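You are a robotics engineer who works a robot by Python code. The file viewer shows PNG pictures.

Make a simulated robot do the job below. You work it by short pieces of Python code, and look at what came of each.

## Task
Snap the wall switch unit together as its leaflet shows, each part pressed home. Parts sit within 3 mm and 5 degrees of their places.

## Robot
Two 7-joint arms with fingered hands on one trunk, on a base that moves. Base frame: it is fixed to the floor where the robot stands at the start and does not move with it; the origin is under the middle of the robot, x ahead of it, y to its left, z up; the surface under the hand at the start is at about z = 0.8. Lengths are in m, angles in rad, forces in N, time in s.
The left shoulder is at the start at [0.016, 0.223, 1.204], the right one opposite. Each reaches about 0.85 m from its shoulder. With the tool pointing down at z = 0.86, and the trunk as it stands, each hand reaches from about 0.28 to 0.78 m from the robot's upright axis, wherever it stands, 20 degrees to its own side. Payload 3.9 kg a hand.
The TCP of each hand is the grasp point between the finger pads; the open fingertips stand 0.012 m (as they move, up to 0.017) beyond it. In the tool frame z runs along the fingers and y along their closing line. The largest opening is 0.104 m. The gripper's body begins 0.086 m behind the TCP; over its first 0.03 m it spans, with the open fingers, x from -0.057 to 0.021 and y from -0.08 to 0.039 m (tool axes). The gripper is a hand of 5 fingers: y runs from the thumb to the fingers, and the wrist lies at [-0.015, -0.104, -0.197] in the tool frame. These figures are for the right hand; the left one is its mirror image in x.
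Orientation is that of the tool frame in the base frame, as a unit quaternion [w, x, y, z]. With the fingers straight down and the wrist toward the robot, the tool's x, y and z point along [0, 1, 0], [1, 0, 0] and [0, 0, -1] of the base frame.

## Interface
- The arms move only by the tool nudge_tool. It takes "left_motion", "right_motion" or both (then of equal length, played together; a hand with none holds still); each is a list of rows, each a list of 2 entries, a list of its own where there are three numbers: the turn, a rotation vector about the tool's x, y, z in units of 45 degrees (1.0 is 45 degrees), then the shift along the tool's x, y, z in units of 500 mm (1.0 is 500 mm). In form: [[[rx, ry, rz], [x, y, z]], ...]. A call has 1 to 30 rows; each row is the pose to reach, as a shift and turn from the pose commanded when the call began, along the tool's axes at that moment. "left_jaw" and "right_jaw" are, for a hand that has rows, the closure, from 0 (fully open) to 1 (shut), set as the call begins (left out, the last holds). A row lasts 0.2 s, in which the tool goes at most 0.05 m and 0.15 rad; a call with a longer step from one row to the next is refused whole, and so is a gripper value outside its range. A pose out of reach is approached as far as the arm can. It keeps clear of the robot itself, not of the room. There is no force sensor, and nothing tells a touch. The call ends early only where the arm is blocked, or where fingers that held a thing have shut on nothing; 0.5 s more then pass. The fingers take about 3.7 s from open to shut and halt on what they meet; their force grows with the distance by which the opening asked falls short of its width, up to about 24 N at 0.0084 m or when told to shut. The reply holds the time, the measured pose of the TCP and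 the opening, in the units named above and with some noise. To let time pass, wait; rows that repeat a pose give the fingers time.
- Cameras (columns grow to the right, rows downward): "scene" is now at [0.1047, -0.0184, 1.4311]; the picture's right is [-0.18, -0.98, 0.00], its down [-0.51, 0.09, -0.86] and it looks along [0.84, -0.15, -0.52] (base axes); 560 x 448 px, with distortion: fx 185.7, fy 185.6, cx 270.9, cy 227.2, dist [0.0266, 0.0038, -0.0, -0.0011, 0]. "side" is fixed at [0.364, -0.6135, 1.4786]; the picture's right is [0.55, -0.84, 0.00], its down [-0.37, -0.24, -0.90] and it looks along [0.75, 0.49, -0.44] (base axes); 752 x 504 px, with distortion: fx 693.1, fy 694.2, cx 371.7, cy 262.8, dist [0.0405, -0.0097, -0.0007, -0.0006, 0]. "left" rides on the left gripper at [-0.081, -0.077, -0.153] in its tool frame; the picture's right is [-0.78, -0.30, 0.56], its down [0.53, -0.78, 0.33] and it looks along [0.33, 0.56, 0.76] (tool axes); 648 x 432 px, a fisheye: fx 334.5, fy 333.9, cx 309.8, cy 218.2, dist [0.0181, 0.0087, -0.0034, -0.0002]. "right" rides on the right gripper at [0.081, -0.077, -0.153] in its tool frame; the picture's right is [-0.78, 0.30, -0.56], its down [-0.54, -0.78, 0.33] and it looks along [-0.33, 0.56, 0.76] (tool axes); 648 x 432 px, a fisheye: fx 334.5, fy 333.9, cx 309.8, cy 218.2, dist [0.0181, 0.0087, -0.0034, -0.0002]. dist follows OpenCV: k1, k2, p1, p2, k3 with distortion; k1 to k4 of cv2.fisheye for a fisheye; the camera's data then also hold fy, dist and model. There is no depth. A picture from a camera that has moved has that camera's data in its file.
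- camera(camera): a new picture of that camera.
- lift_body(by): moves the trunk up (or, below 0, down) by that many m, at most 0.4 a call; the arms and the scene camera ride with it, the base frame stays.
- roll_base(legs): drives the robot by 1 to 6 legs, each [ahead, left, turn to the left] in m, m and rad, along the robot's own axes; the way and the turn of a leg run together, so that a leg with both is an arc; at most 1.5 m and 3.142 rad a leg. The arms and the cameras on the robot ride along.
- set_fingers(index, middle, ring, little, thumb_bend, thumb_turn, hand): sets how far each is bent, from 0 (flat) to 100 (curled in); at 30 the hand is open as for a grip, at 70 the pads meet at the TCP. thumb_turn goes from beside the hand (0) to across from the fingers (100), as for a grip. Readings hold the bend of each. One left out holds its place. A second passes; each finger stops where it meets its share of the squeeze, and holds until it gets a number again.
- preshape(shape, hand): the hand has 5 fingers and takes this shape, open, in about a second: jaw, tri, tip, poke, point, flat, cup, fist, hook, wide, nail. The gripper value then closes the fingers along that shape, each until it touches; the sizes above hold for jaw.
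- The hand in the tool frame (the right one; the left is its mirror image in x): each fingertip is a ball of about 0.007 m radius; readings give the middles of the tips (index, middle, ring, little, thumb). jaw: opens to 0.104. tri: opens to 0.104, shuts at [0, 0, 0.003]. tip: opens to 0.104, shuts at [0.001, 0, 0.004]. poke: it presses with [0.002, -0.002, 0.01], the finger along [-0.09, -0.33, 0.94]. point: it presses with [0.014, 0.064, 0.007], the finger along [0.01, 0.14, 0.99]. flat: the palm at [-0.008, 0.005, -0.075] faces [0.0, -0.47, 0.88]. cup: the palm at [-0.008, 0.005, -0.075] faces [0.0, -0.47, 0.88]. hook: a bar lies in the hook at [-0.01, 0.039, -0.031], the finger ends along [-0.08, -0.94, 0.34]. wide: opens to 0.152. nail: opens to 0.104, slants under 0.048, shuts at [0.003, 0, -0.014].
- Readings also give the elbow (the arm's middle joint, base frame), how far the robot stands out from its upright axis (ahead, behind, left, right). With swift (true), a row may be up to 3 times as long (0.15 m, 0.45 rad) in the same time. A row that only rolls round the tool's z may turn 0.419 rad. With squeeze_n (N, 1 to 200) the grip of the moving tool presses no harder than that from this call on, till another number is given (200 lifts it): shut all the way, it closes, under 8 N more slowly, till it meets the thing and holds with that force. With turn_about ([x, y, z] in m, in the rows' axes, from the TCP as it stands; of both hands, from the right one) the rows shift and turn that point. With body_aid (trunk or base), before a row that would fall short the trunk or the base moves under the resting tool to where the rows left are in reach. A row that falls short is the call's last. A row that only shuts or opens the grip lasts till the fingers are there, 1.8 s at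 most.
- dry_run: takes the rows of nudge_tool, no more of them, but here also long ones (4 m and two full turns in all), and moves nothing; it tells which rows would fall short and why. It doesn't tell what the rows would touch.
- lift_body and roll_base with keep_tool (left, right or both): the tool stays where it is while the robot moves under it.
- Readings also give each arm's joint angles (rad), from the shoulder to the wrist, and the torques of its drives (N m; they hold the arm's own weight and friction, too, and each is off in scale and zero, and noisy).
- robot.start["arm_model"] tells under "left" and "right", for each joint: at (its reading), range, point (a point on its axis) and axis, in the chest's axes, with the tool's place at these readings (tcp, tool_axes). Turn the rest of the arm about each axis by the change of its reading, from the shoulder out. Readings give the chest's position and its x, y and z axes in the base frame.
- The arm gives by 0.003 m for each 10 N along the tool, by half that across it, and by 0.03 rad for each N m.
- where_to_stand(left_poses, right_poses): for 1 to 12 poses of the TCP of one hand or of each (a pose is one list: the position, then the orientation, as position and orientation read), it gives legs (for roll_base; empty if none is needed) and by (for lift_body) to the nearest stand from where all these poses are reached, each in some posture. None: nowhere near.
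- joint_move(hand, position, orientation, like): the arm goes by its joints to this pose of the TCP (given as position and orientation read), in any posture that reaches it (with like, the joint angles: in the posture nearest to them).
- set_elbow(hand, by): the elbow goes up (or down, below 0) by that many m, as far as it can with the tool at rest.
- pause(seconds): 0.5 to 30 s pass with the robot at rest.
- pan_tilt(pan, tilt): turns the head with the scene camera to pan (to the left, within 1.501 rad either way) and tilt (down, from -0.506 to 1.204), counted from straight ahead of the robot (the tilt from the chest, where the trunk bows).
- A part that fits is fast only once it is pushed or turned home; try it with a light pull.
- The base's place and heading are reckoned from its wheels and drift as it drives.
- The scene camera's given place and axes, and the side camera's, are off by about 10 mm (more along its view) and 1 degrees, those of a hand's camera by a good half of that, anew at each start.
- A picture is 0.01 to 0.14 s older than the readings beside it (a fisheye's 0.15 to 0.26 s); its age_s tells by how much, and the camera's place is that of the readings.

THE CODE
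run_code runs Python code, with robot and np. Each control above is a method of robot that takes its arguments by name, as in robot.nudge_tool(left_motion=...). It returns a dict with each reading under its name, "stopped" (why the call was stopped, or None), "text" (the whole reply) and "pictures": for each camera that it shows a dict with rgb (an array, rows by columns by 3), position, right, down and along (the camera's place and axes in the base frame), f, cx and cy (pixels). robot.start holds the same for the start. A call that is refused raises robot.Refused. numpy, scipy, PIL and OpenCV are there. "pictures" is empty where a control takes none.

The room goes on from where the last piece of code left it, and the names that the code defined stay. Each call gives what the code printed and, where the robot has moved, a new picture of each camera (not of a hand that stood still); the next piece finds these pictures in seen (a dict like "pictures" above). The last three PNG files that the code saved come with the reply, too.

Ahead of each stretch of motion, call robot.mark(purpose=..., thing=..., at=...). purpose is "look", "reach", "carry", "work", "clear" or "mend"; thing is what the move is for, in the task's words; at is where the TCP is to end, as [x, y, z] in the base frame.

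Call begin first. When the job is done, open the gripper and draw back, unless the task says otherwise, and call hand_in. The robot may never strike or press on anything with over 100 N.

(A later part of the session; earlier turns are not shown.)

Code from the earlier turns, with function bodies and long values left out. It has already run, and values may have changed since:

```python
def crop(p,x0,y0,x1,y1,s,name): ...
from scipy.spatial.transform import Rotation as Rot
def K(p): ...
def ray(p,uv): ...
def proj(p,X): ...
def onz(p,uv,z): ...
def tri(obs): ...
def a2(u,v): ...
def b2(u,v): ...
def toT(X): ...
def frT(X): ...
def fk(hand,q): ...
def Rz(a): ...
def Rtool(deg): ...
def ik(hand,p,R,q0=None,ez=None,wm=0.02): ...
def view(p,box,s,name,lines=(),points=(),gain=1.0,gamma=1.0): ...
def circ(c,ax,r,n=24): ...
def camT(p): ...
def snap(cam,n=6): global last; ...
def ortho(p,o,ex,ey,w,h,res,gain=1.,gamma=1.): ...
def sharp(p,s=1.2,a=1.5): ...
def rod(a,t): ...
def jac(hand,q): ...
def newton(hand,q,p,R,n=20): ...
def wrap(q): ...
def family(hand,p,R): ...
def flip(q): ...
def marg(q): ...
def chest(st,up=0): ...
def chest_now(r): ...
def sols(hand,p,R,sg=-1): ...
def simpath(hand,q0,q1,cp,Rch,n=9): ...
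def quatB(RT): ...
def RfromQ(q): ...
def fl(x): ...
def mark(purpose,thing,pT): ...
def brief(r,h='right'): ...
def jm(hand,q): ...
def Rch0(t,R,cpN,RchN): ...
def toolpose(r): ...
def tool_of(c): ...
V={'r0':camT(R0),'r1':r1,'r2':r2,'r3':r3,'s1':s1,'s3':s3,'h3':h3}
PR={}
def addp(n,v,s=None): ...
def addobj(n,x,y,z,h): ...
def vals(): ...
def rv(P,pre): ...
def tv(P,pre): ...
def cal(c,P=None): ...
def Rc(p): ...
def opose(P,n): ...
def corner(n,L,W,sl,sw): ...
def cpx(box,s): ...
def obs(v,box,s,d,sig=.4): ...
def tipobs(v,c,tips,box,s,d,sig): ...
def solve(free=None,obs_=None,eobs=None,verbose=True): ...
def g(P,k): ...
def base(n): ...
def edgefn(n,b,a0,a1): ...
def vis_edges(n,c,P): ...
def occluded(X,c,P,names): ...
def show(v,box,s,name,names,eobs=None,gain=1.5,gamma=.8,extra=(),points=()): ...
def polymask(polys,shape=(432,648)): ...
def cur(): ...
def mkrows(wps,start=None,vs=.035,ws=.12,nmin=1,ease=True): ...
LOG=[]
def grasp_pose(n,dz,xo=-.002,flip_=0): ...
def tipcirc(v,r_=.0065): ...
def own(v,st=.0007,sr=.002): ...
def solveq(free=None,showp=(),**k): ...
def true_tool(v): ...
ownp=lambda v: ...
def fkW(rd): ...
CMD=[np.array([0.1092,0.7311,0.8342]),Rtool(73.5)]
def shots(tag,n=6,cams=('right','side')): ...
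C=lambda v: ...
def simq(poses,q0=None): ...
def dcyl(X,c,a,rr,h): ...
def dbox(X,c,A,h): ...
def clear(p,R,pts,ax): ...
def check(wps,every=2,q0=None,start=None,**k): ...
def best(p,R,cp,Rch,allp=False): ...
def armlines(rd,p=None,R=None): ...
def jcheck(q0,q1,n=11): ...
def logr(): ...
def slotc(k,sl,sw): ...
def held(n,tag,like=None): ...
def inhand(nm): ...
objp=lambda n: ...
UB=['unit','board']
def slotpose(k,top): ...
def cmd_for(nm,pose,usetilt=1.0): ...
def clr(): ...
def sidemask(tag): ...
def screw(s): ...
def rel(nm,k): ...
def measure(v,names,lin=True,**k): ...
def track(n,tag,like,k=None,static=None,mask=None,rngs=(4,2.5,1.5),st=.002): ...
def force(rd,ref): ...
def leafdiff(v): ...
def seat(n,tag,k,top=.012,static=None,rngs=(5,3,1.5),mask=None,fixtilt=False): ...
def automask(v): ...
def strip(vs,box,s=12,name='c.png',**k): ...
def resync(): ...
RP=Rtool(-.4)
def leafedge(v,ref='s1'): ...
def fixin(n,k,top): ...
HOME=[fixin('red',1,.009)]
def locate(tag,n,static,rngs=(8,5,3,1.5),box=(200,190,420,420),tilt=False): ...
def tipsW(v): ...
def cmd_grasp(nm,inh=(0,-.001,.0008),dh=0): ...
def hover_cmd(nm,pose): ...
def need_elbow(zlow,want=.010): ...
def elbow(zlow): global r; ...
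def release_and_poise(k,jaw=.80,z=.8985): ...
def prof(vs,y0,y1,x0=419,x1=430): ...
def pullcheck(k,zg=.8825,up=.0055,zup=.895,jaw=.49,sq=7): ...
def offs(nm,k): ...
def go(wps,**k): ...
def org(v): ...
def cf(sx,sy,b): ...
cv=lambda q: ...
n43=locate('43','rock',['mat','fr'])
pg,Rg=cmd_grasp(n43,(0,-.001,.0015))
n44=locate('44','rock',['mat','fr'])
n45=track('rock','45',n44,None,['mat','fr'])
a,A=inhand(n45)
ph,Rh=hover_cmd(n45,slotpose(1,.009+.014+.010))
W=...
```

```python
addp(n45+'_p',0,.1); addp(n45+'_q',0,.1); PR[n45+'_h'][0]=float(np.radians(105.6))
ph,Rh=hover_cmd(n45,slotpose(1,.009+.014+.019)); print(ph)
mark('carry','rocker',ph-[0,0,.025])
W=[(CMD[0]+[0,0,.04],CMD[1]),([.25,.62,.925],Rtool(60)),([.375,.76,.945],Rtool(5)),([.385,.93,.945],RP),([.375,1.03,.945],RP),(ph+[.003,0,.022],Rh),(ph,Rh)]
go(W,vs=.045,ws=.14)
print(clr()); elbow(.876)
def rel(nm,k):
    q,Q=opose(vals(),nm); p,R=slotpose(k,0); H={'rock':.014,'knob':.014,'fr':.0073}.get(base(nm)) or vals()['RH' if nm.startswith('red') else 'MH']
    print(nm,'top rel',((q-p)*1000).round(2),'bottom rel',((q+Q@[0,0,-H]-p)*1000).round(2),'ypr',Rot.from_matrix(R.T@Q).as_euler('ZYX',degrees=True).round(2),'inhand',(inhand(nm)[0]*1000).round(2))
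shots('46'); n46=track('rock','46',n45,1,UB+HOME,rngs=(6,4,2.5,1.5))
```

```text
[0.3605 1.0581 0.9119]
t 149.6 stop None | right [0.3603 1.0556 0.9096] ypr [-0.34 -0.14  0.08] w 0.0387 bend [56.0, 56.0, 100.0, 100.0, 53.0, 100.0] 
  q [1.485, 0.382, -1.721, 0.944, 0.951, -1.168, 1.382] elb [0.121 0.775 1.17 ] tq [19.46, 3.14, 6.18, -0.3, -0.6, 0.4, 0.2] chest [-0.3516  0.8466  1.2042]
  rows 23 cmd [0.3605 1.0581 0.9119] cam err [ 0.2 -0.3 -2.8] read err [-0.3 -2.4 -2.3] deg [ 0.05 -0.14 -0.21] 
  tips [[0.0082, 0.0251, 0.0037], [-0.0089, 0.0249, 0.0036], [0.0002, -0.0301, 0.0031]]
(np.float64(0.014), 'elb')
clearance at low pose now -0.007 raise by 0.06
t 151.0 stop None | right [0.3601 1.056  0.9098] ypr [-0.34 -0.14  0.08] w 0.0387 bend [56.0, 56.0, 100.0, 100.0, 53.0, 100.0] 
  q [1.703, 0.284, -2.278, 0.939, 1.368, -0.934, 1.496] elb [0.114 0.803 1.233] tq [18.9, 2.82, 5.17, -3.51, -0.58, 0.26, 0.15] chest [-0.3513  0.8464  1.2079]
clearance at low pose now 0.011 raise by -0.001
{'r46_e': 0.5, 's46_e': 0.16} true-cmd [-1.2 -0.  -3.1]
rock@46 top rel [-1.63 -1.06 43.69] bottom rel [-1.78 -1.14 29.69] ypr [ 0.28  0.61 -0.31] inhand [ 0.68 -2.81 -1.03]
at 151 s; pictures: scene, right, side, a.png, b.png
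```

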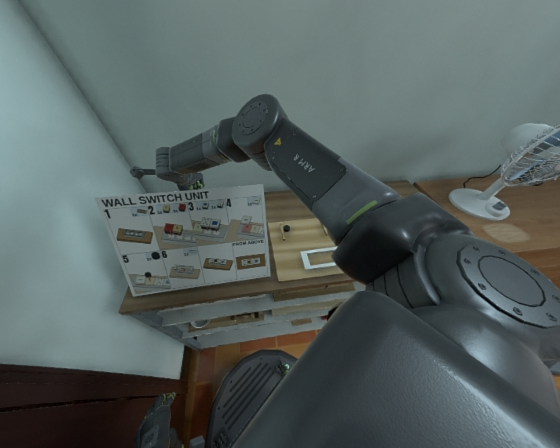

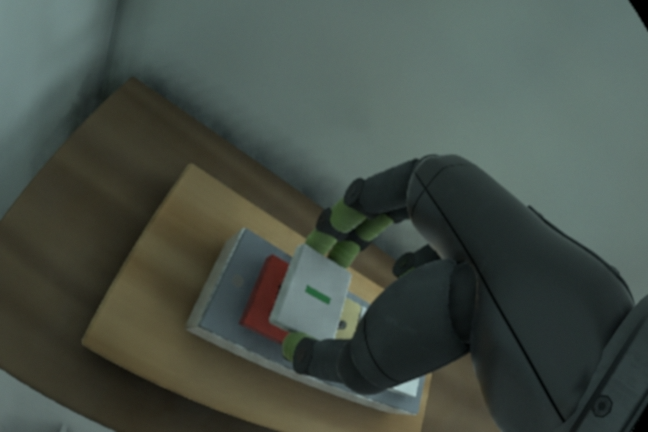

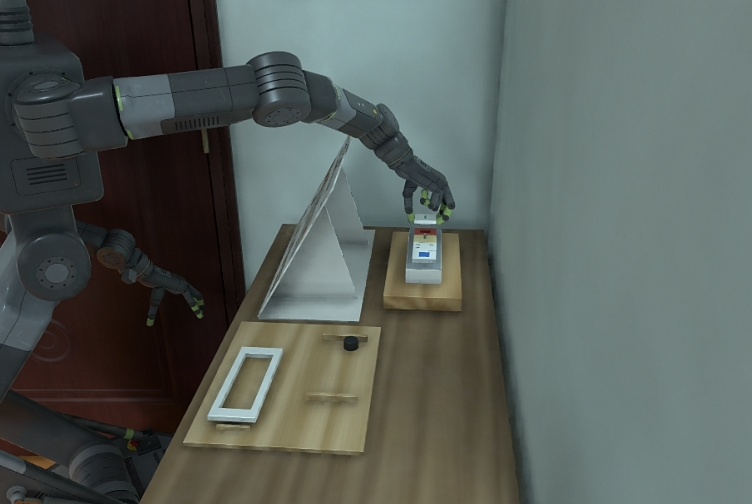

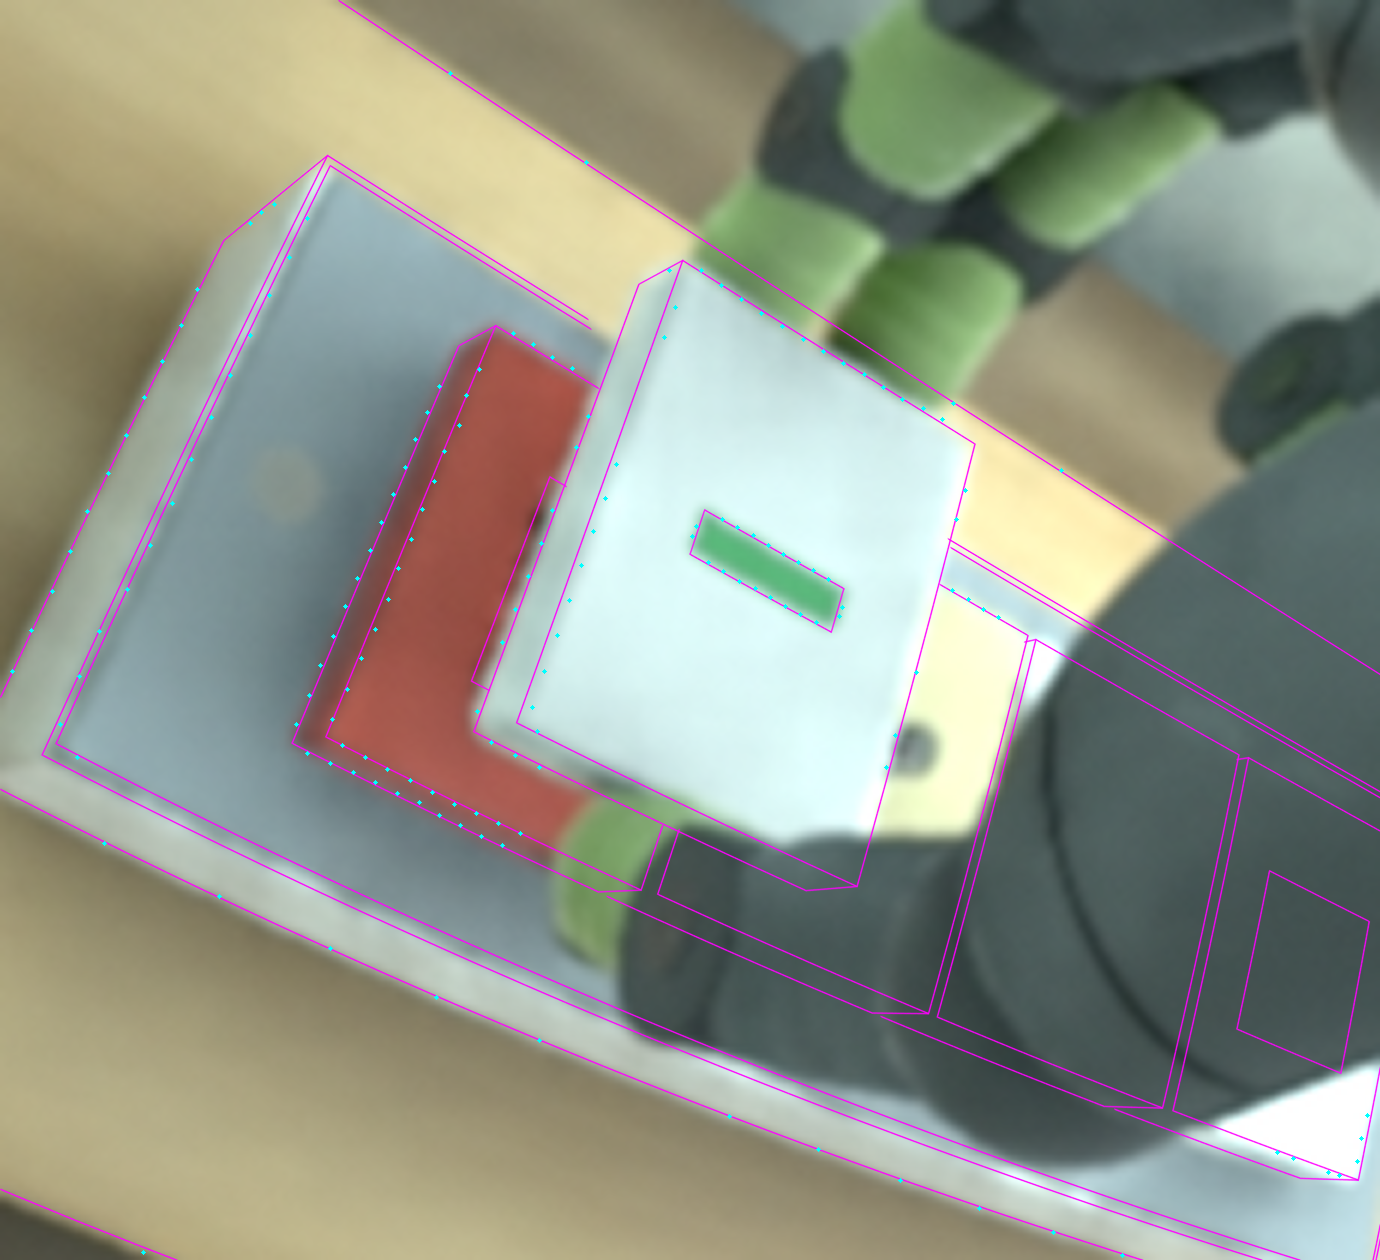

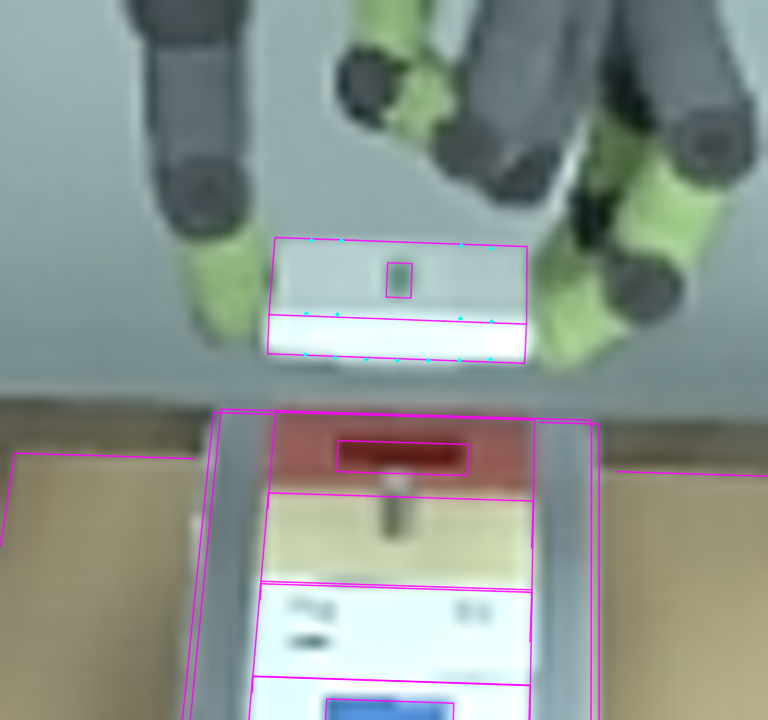

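```python
p,R=cmd_for(n46,slotpose(1,.0255),usetilt=0); print(p-CMD[0])
go([(p,R)],nmin=3); ref=LOG[-1]; print(clr())
shots('47'); n47=track('rock','47',n46,1,UB+HOME)
```

```text
[ 0.0016  0.001  -0.0182]
t 152.0 stop None | right [0.363  1.0577 0.8895] ypr [-0.34 -0.14  0.08] w 0.0387 bend [56.0, 56.0, 100.0, 100.0, 53.0, 100.0] 
  q [1.635, 0.283, -2.211, 0.89, 1.306, -0.941, 1.485] elb [0.116 0.805 1.207] tq [19.11, 2.1, 5.07, -3.23, -0.53, 0.4, 0.23] chest [-0.3511  0.847   1.2062]
  rows 3 cmd [0.3622 1.0591 0.8937] cam err [-0.  -1.7 -5. ] read err [ 0.9 -1.5 -4.2] deg [-0.03 -0.04  0.01] 
  tips [[0.0082, 0.0251, 0.0037], [-0.0089, 0.0249, 0.0036], [0.0002, -0.0301, 0.0031]]
(np.float64(0.02), 'fore')
{'s47_e': 0.23, 'r47_e': 0.42} true-cmd [-1.1  0.8 -3.2]
rock@47 top rel [ 0.6   0.51 24.51] bottom rel [ 0.53  0.24 10.51] ypr [ 0.37  0.28 -1.11] inhand [ 0.36 -2.33 -0.11]
at 152 s; pictures: scene, right, side, a.png, b.png
```

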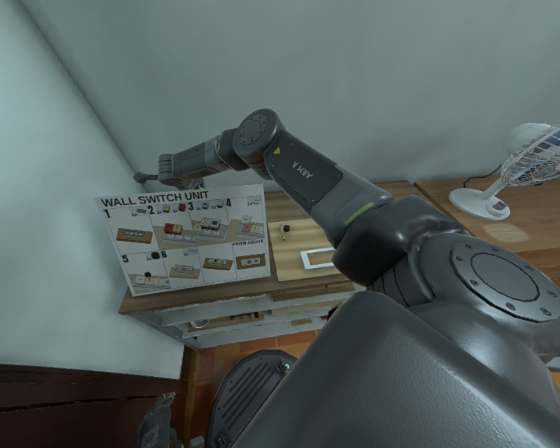

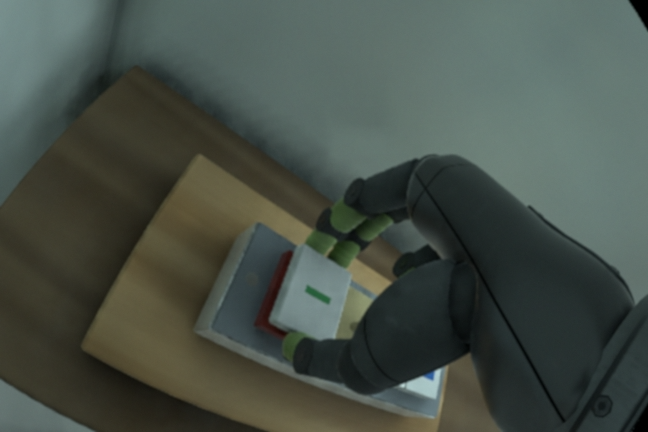

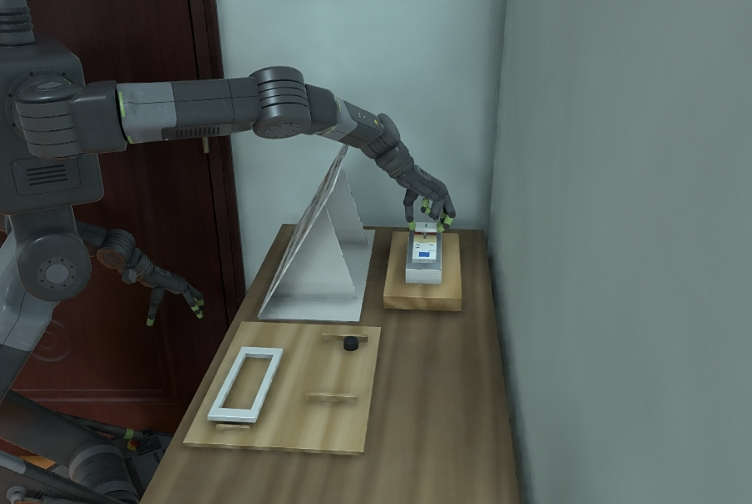

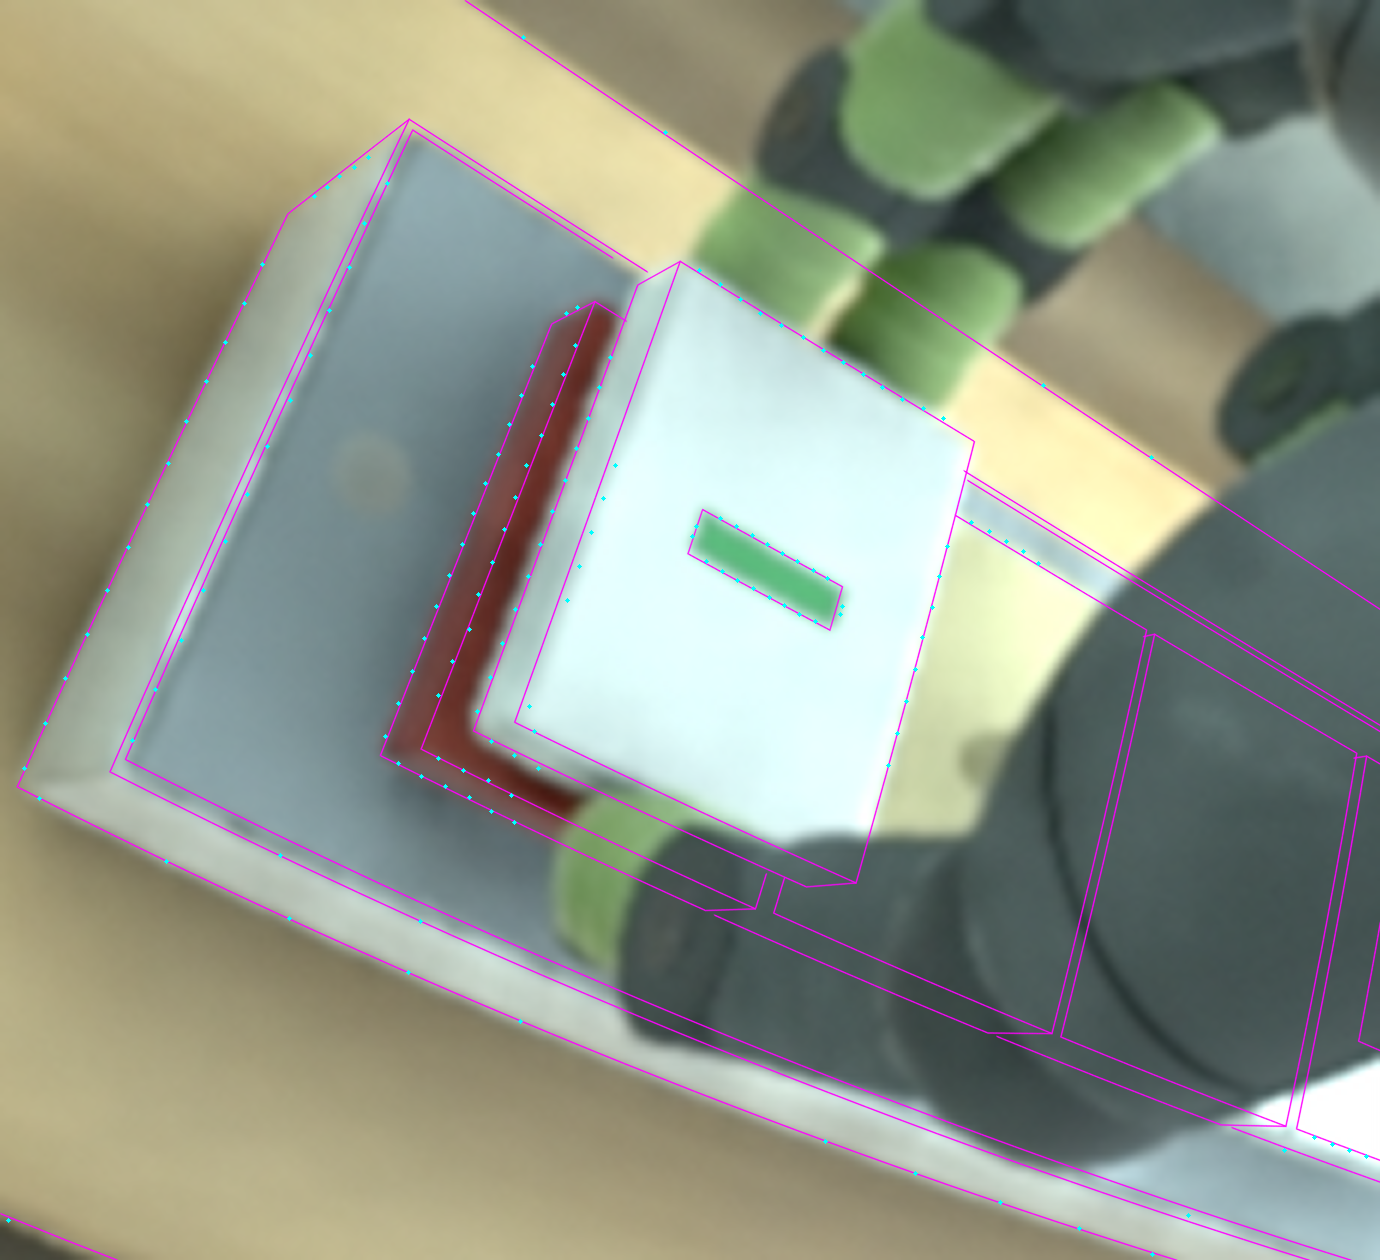

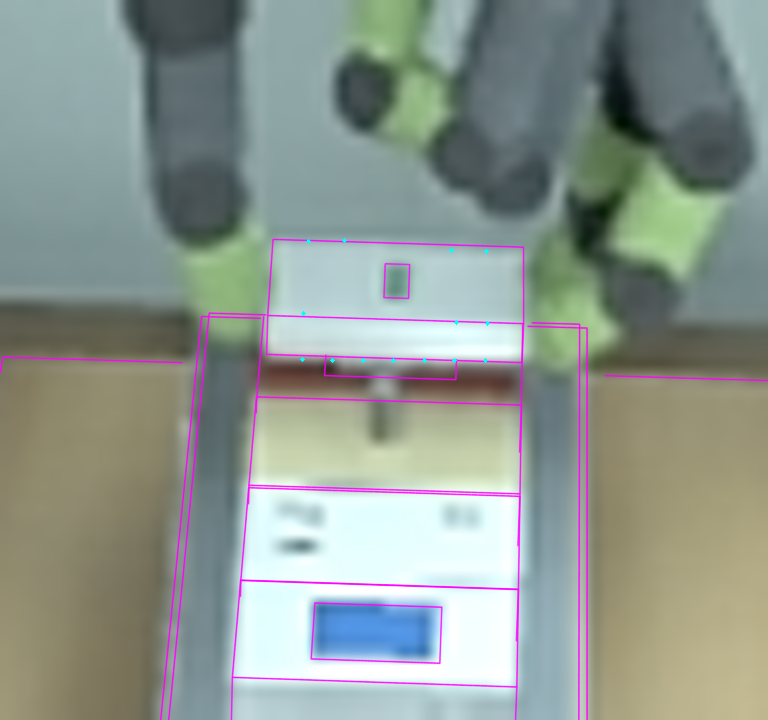

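```python
pe=CMD[0]+[-.0005,-.0002,-.0058]
mark('work','rocker',pe)
go([(CMD[0]+[-.0005,-.0002,-.0008],CMD[1]),(pe,CMD[1])],vs=.002)
print('F',force(LOG[-1],ref),clr())
shots('48'); n48=track('rock','48',n47,1,UB+HOME)
```

```text
t 153.4 stop None | right [0.3602 1.0583 0.8858] ypr [-0.34 -0.14  0.08] w 0.0388 bend [56.0, 56.0, 100.0, 100.0, 53.0, 100.0] 
  q [1.614, 0.293, -2.166, 0.895, 1.26, -0.956, 1.489] elb [0.117 0.803 1.204] tq [18.76, 2.4, 4.77, -2.38, -0.45, 0.28, 0.2] chest [-0.3534  0.8465  1.2051]
  rows 5 cmd [0.3617 1.0589 0.8879] cam err [-0.6 -0.7 -3.5] read err [-1.5 -0.6 -2.1] deg [-0.1  -0.12  0.09] 
  tips [[0.0082, 0.0251, 0.0037], [-0.0089, 0.0249, 0.0036], [0.0002, -0.0301, 0.0031]]
F [0.9 0.6 0.4] (np.float64(0.015), 'fore')
{'s48_e': 0.44, 'r48_e': 0.4} true-cmd [-0.7  0.5 -2.5]
rock@48 top rel [ 0.28  0.33 19.9 ] bottom rel [0.36 0.07 5.9 ] ypr [ 0.39 -0.34 -1.06] inhand [ 0.67 -2.57 -0.64]
at 153 s; pictures: scene, right, side, a.png, b.png
```

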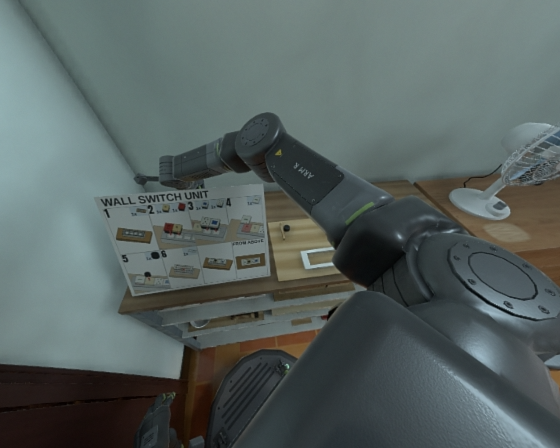

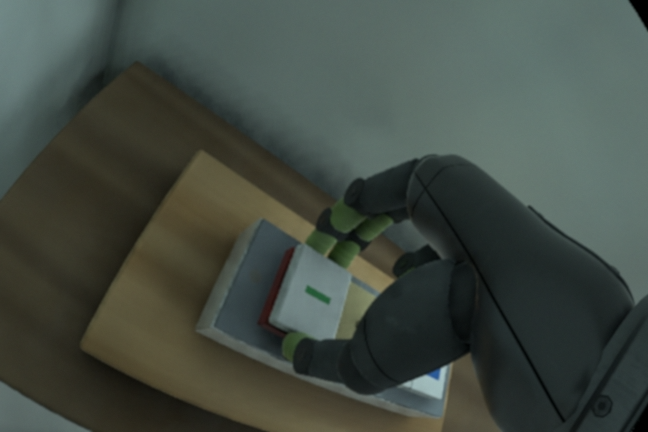

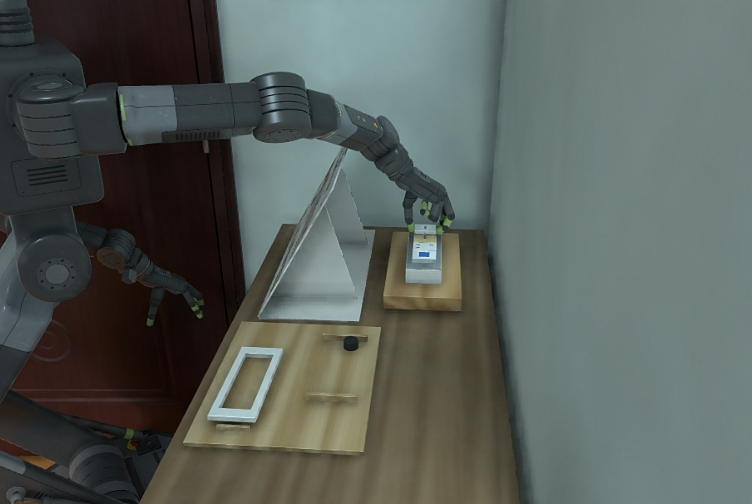

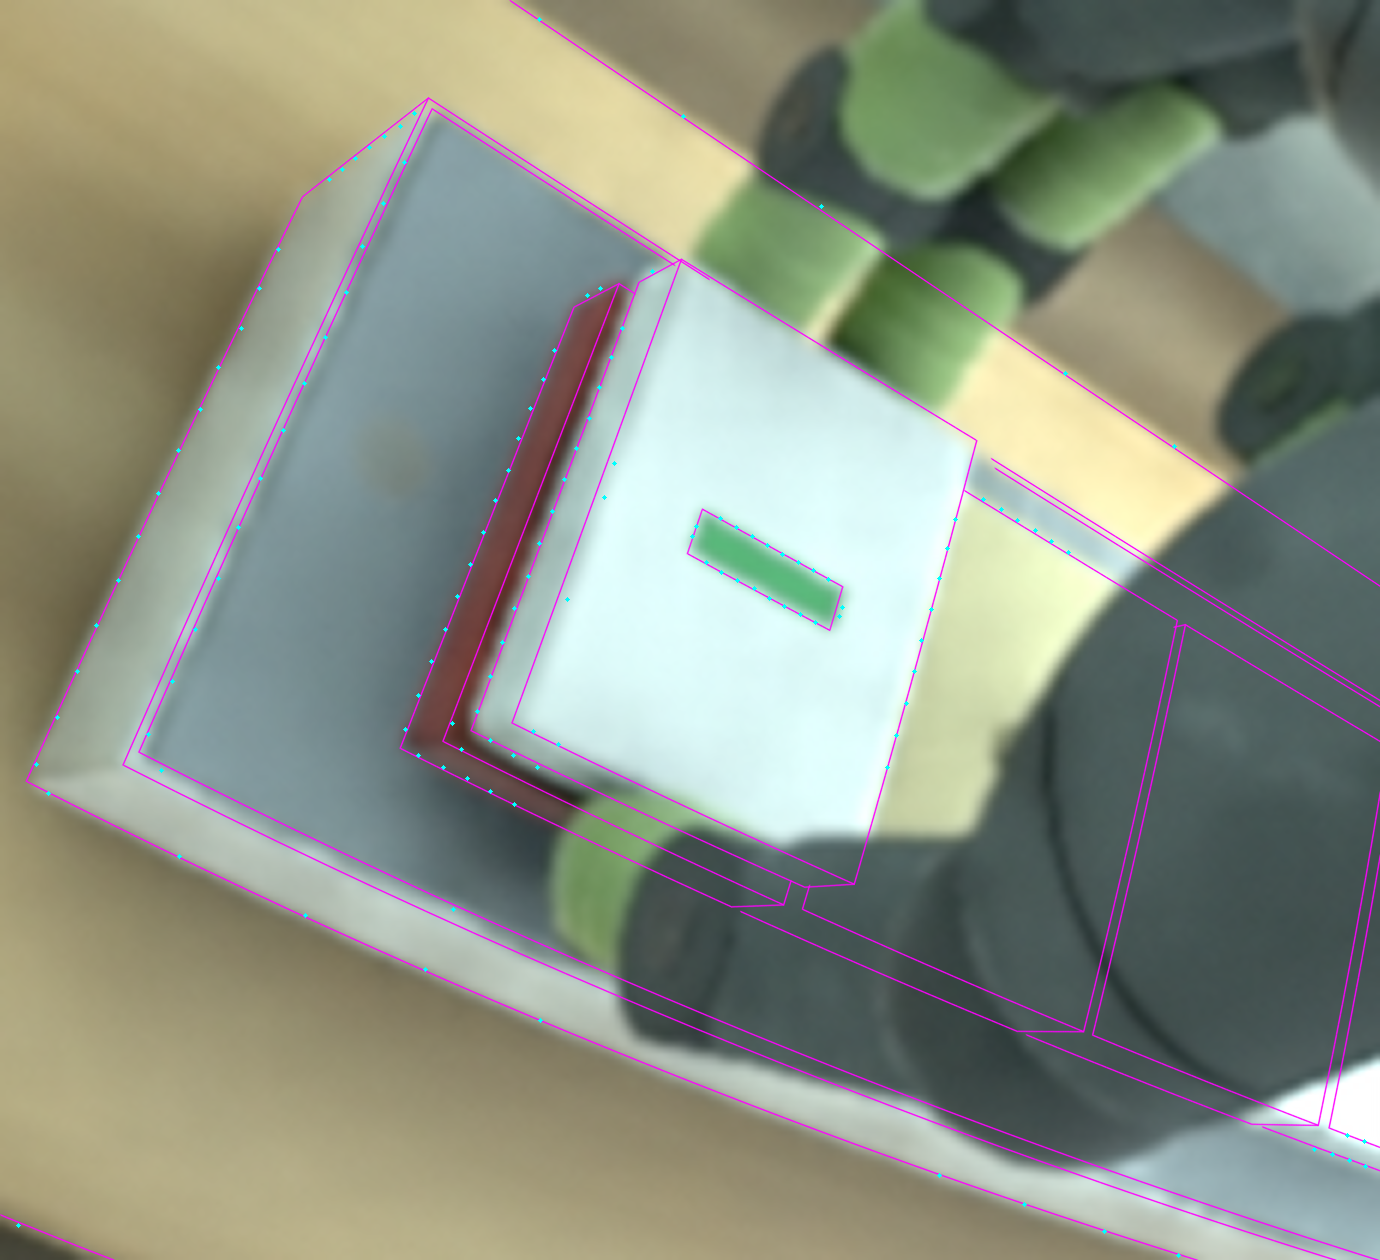

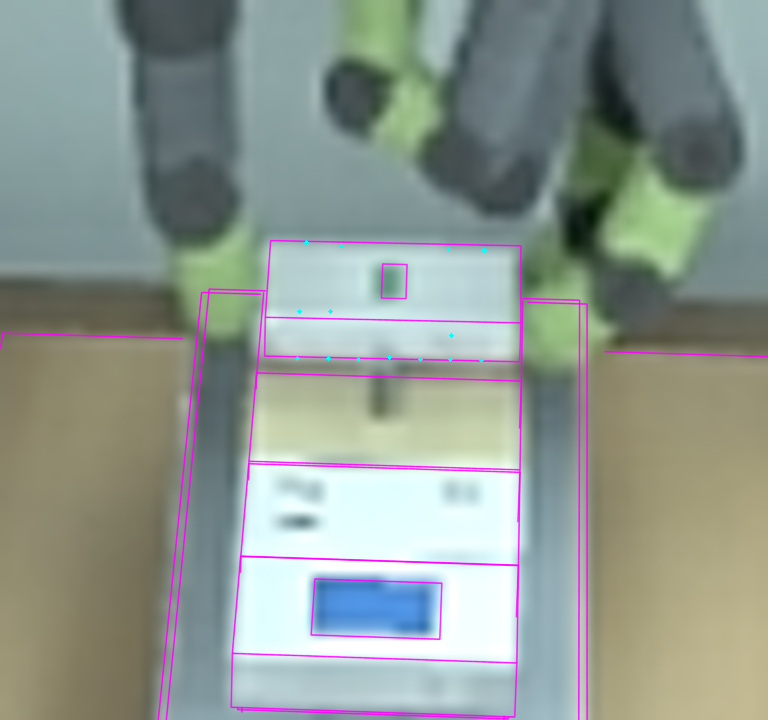

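```python
mark('work','rocker',np.r_[slotpose(1,0)[0][:2],.887])
go([(CMD[0]+[0,0,-.0005],CMD[1])],jaw=.49)
PP=slotpose(1,0)[0]
go([([PP[0]+.0018,PP[1]-.0008,.906],RP)],nmin=2)
go([tuple(CMD)],jaw=.88)
shots('49'); n49=seat('rock','49',1,.0185,UB+HOME); print(clr()); need_elbow(.884)
```

```text
t 155.0 stop None | right [0.36   1.0583 0.8853] ypr [-0.34 -0.14  0.08] w 0.0528 bend [50.0, 50.0, 96.0, 97.0, 51.0, 100.0] 
  q [1.614, 0.293, -2.166, 0.895, 1.26, -0.956, 1.489] elb [0.117 0.803 1.204] tq [19.45, 2.66, 5.03, -2.99, -0.5, 0.33, 0.17] chest [-0.3532  0.8465  1.2051]
  rows 1 cmd [0.3617 1.0589 0.8874] cam err [-0.8 -0.7 -3.5] read err [-1.7 -0.6 -2.1] deg [-0.11 -0.09  0.08] 
  tips [[0.0079, 0.0333, 0.0045], [-0.0094, 0.0337, 0.0039], [0.0007, -0.035, 0.0031]]
t 155.8 stop None | right [0.3576 1.0584 0.9024] ypr [-0.34 -0.14  0.08] w 0.0528 bend [50.0, 50.0, 95.0, 96.0, 51.0, 100.0] 
  q [1.649, 0.311, -2.152, 0.937, 1.262, -0.99, 1.489] elb [0.117 0.8   1.213] tq [19.29, 2.83, 5.49, -2.82, -0.43, 0.28, 0.14] chest [-0.3535  0.8465  1.2051]
  rows 2 cmd [0.3599 1.059  0.906 ] cam err [-1.8  1.8 -3. ] read err [-2.4 -0.6 -3.6] deg [ 0.01 -0.04  0.05] 
  tips [[0.0079, 0.0333, 0.0045], [-0.0094, 0.0337, 0.0039], [0.0007, -0.035, 0.0031]]
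t 157.1 stop None | right [0.3576 1.0585 0.9022] ypr [-0.34 -0.14  0.08] w 0.0106 bend [65.0, 65.0, 95.0, 96.0, 66.0, 100.0] 
  q [1.649, 0.311, -2.152, 0.935, 1.262, -0.99, 1.487] elb [0.117 0.8   1.213] tq [19.28, 2.33, 5.27, -2.82, -0.51, 0.34, 0.19] chest [-0.3533  0.8464  1.2051]
  rows 1 cmd [0.3599 1.059  0.906 ] cam err [-1.7  1.9 -3.2] read err [-2.3 -0.5 -3.8] deg [-0.01 -0.02  0.06] 
  tips [[0.009, 0.013, 0.0041], [-0.0101, 0.0128, 0.0036], [0.0002, -0.0148, 0.0036]]
{'r49_e': 0.32, 's49_e': 0.25} true-cmd [-2.2  1.1 -3.2]
rock@49 top rel [-0.7   0.67 20.15] bottom rel [-0.54  0.68  6.15] ypr [ 0.89 -0.66  0.03] inhand [ 0.27 -0.29 16.5 ]
(np.float64(0.024), 'wrist')
clearance at low pose now 0.012 raise by -0.006
at 157 s; pictures: scene, right, side, a.png, b.png
```

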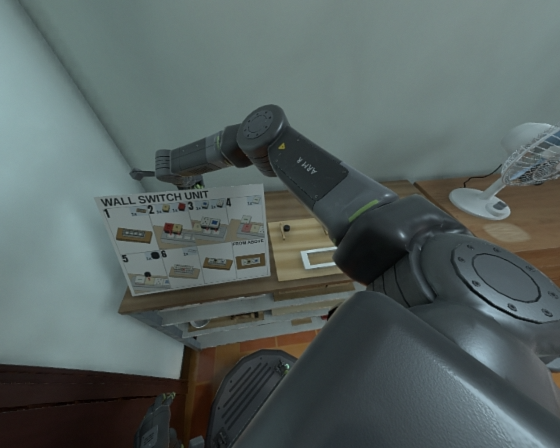

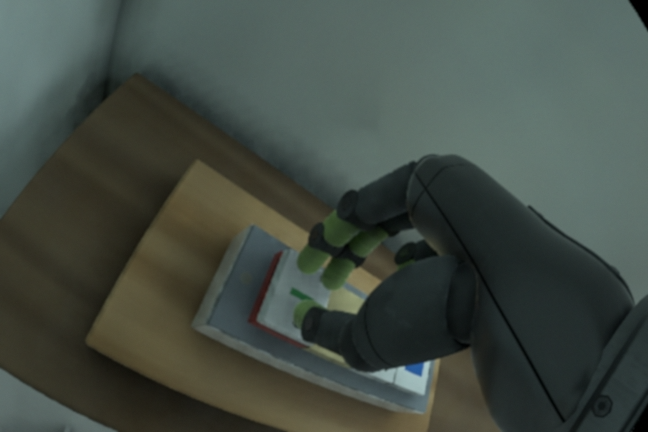

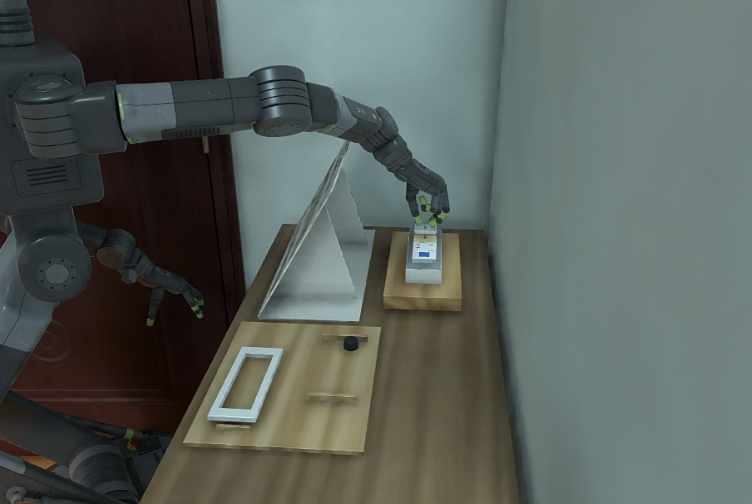

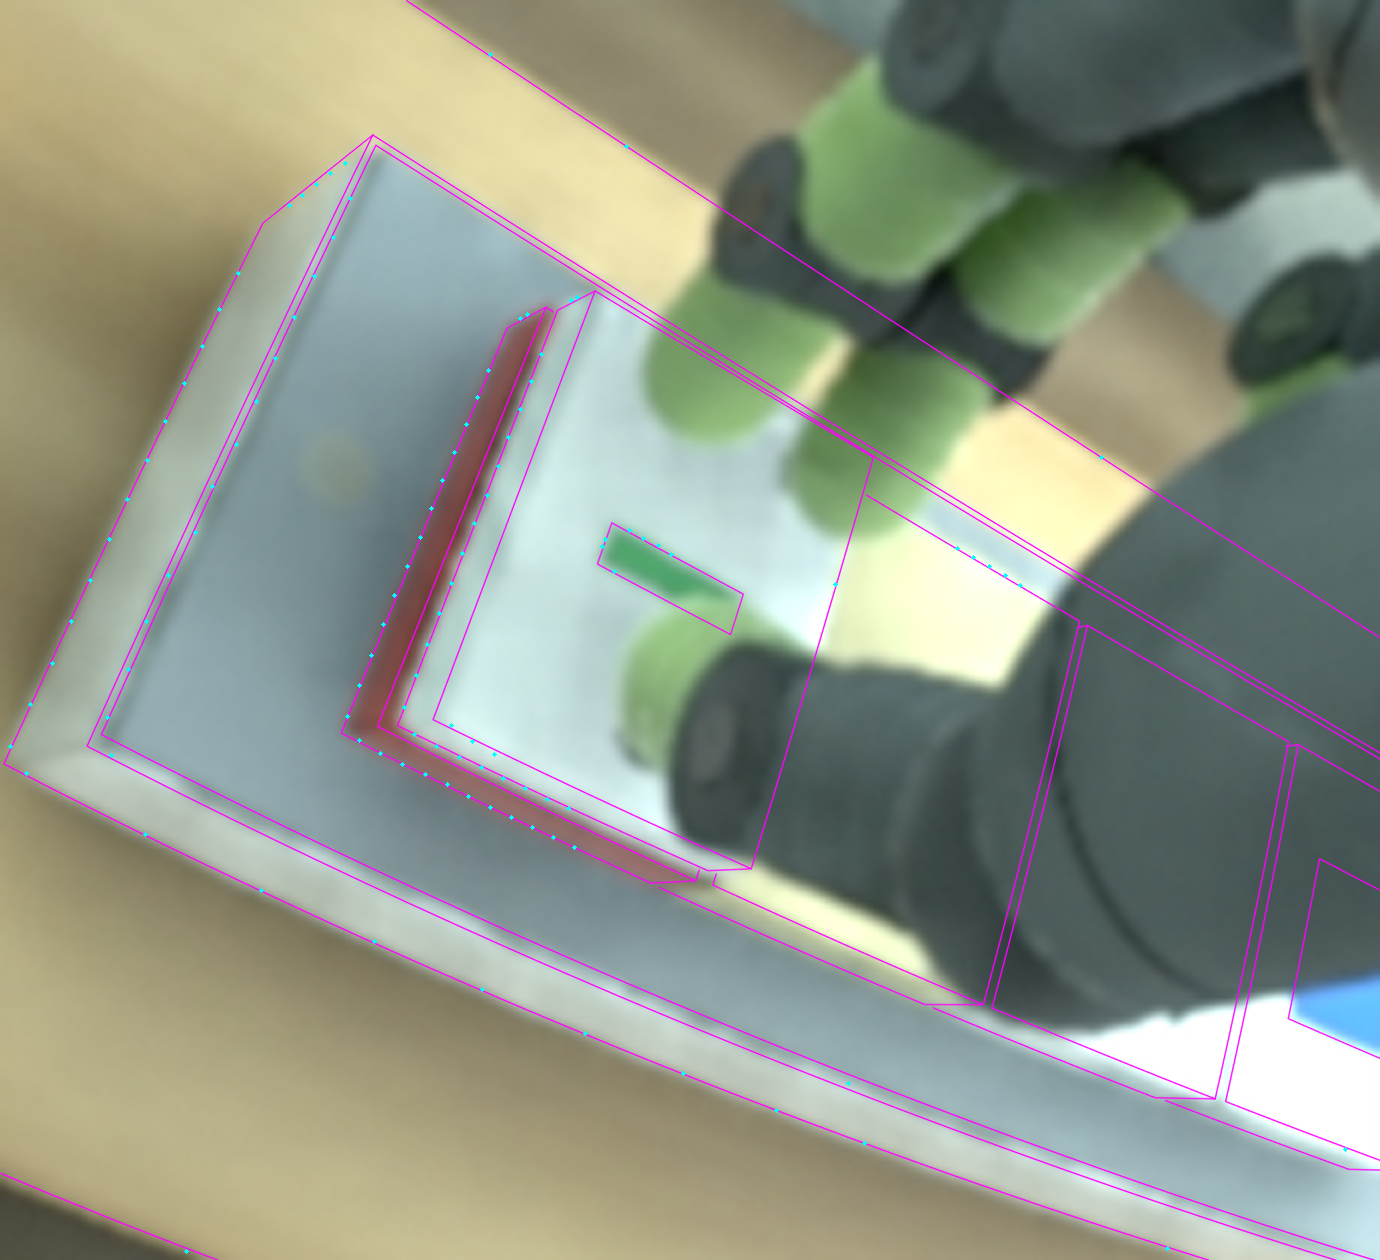

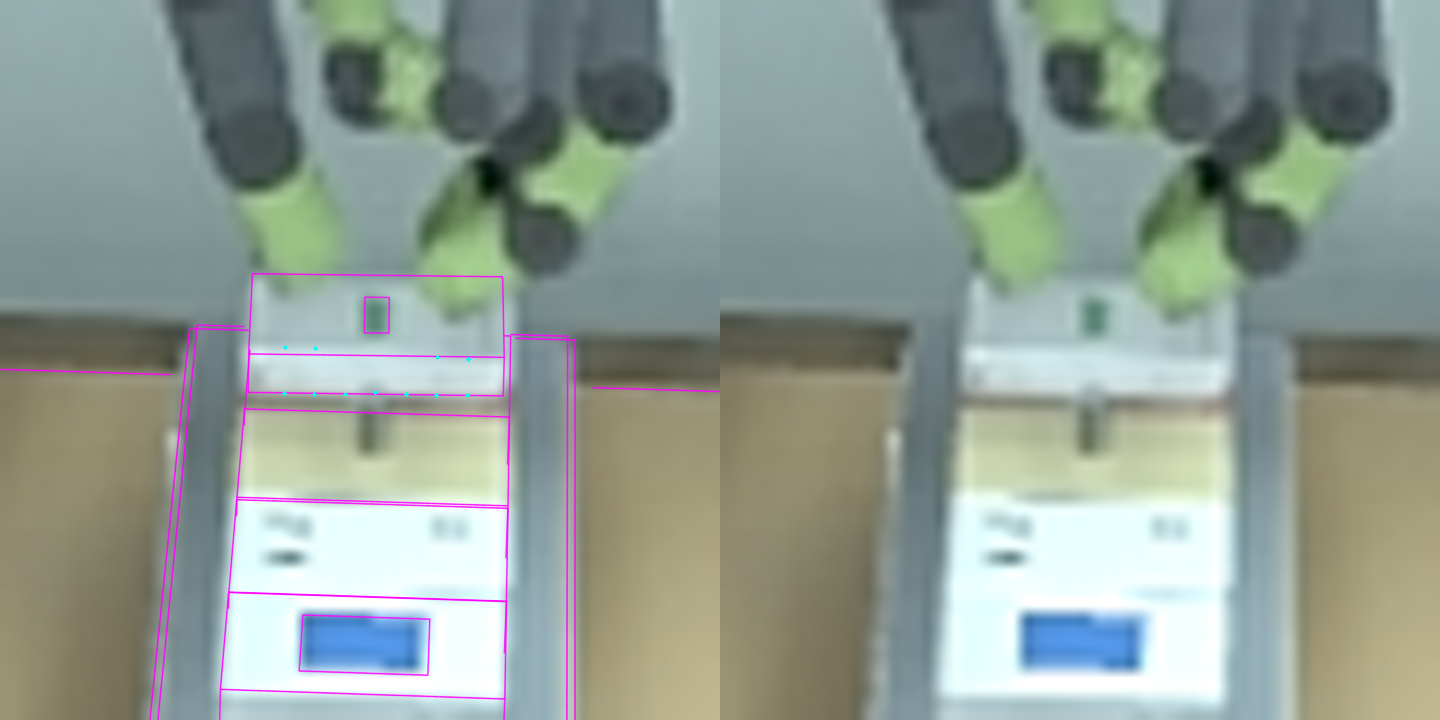

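```python
ref=LOG[-2:]
go([(np.r_[CMD[0][:2],.887],RP)],vs=.004)
print('F',force(LOG[-1],ref),clr())
shots('50'); n50=seat('rock','50',1,.0175,UB+HOME)
```

```text
t 159.0 stop None | right [0.3595 1.0591 0.8963] ypr [-0.34 -0.25  0.53] w 0.0146 bend [66.0, 66.0, 95.0, 96.0, 64.0, 100.0] 
  q [1.621, 0.3, -2.14, 0.897, 1.257, -0.97, 1.475] elb [0.119 0.801 1.2  ] tq [6.8, 2.07, 1.75, -0.69, 0.6, 0.34, 0.08] chest [-0.3557  0.8459  1.2057]
  rows 7 cmd [0.3599 1.059  0.887 ] cam err [-0.8  0.5  8.8] read err [-0.4  0.1  9.3] deg [ 0.46 -0.24  0.13] 
  tips [[0.0093, 0.0117, 0.0036], [-0.0094, 0.0135, 0.0028], [-0.0013, -0.0146, 0.0021]]
F [-4.  -2.4 20.5] (np.float64(0.02), 'fore')
{'r50_e': 0.43, 's50_e': 0.18} true-cmd [-1.1  1.7  9.4]
rock@50 top rel [-0.37  0.82 19.14] bottom rel [-0.31  0.5   5.14] ypr [ 0.26 -0.25 -1.3 ] inhand [-0.26 -1.14 11.07]
at 159 s; pictures: scene, right, side, a.png, b.png
```

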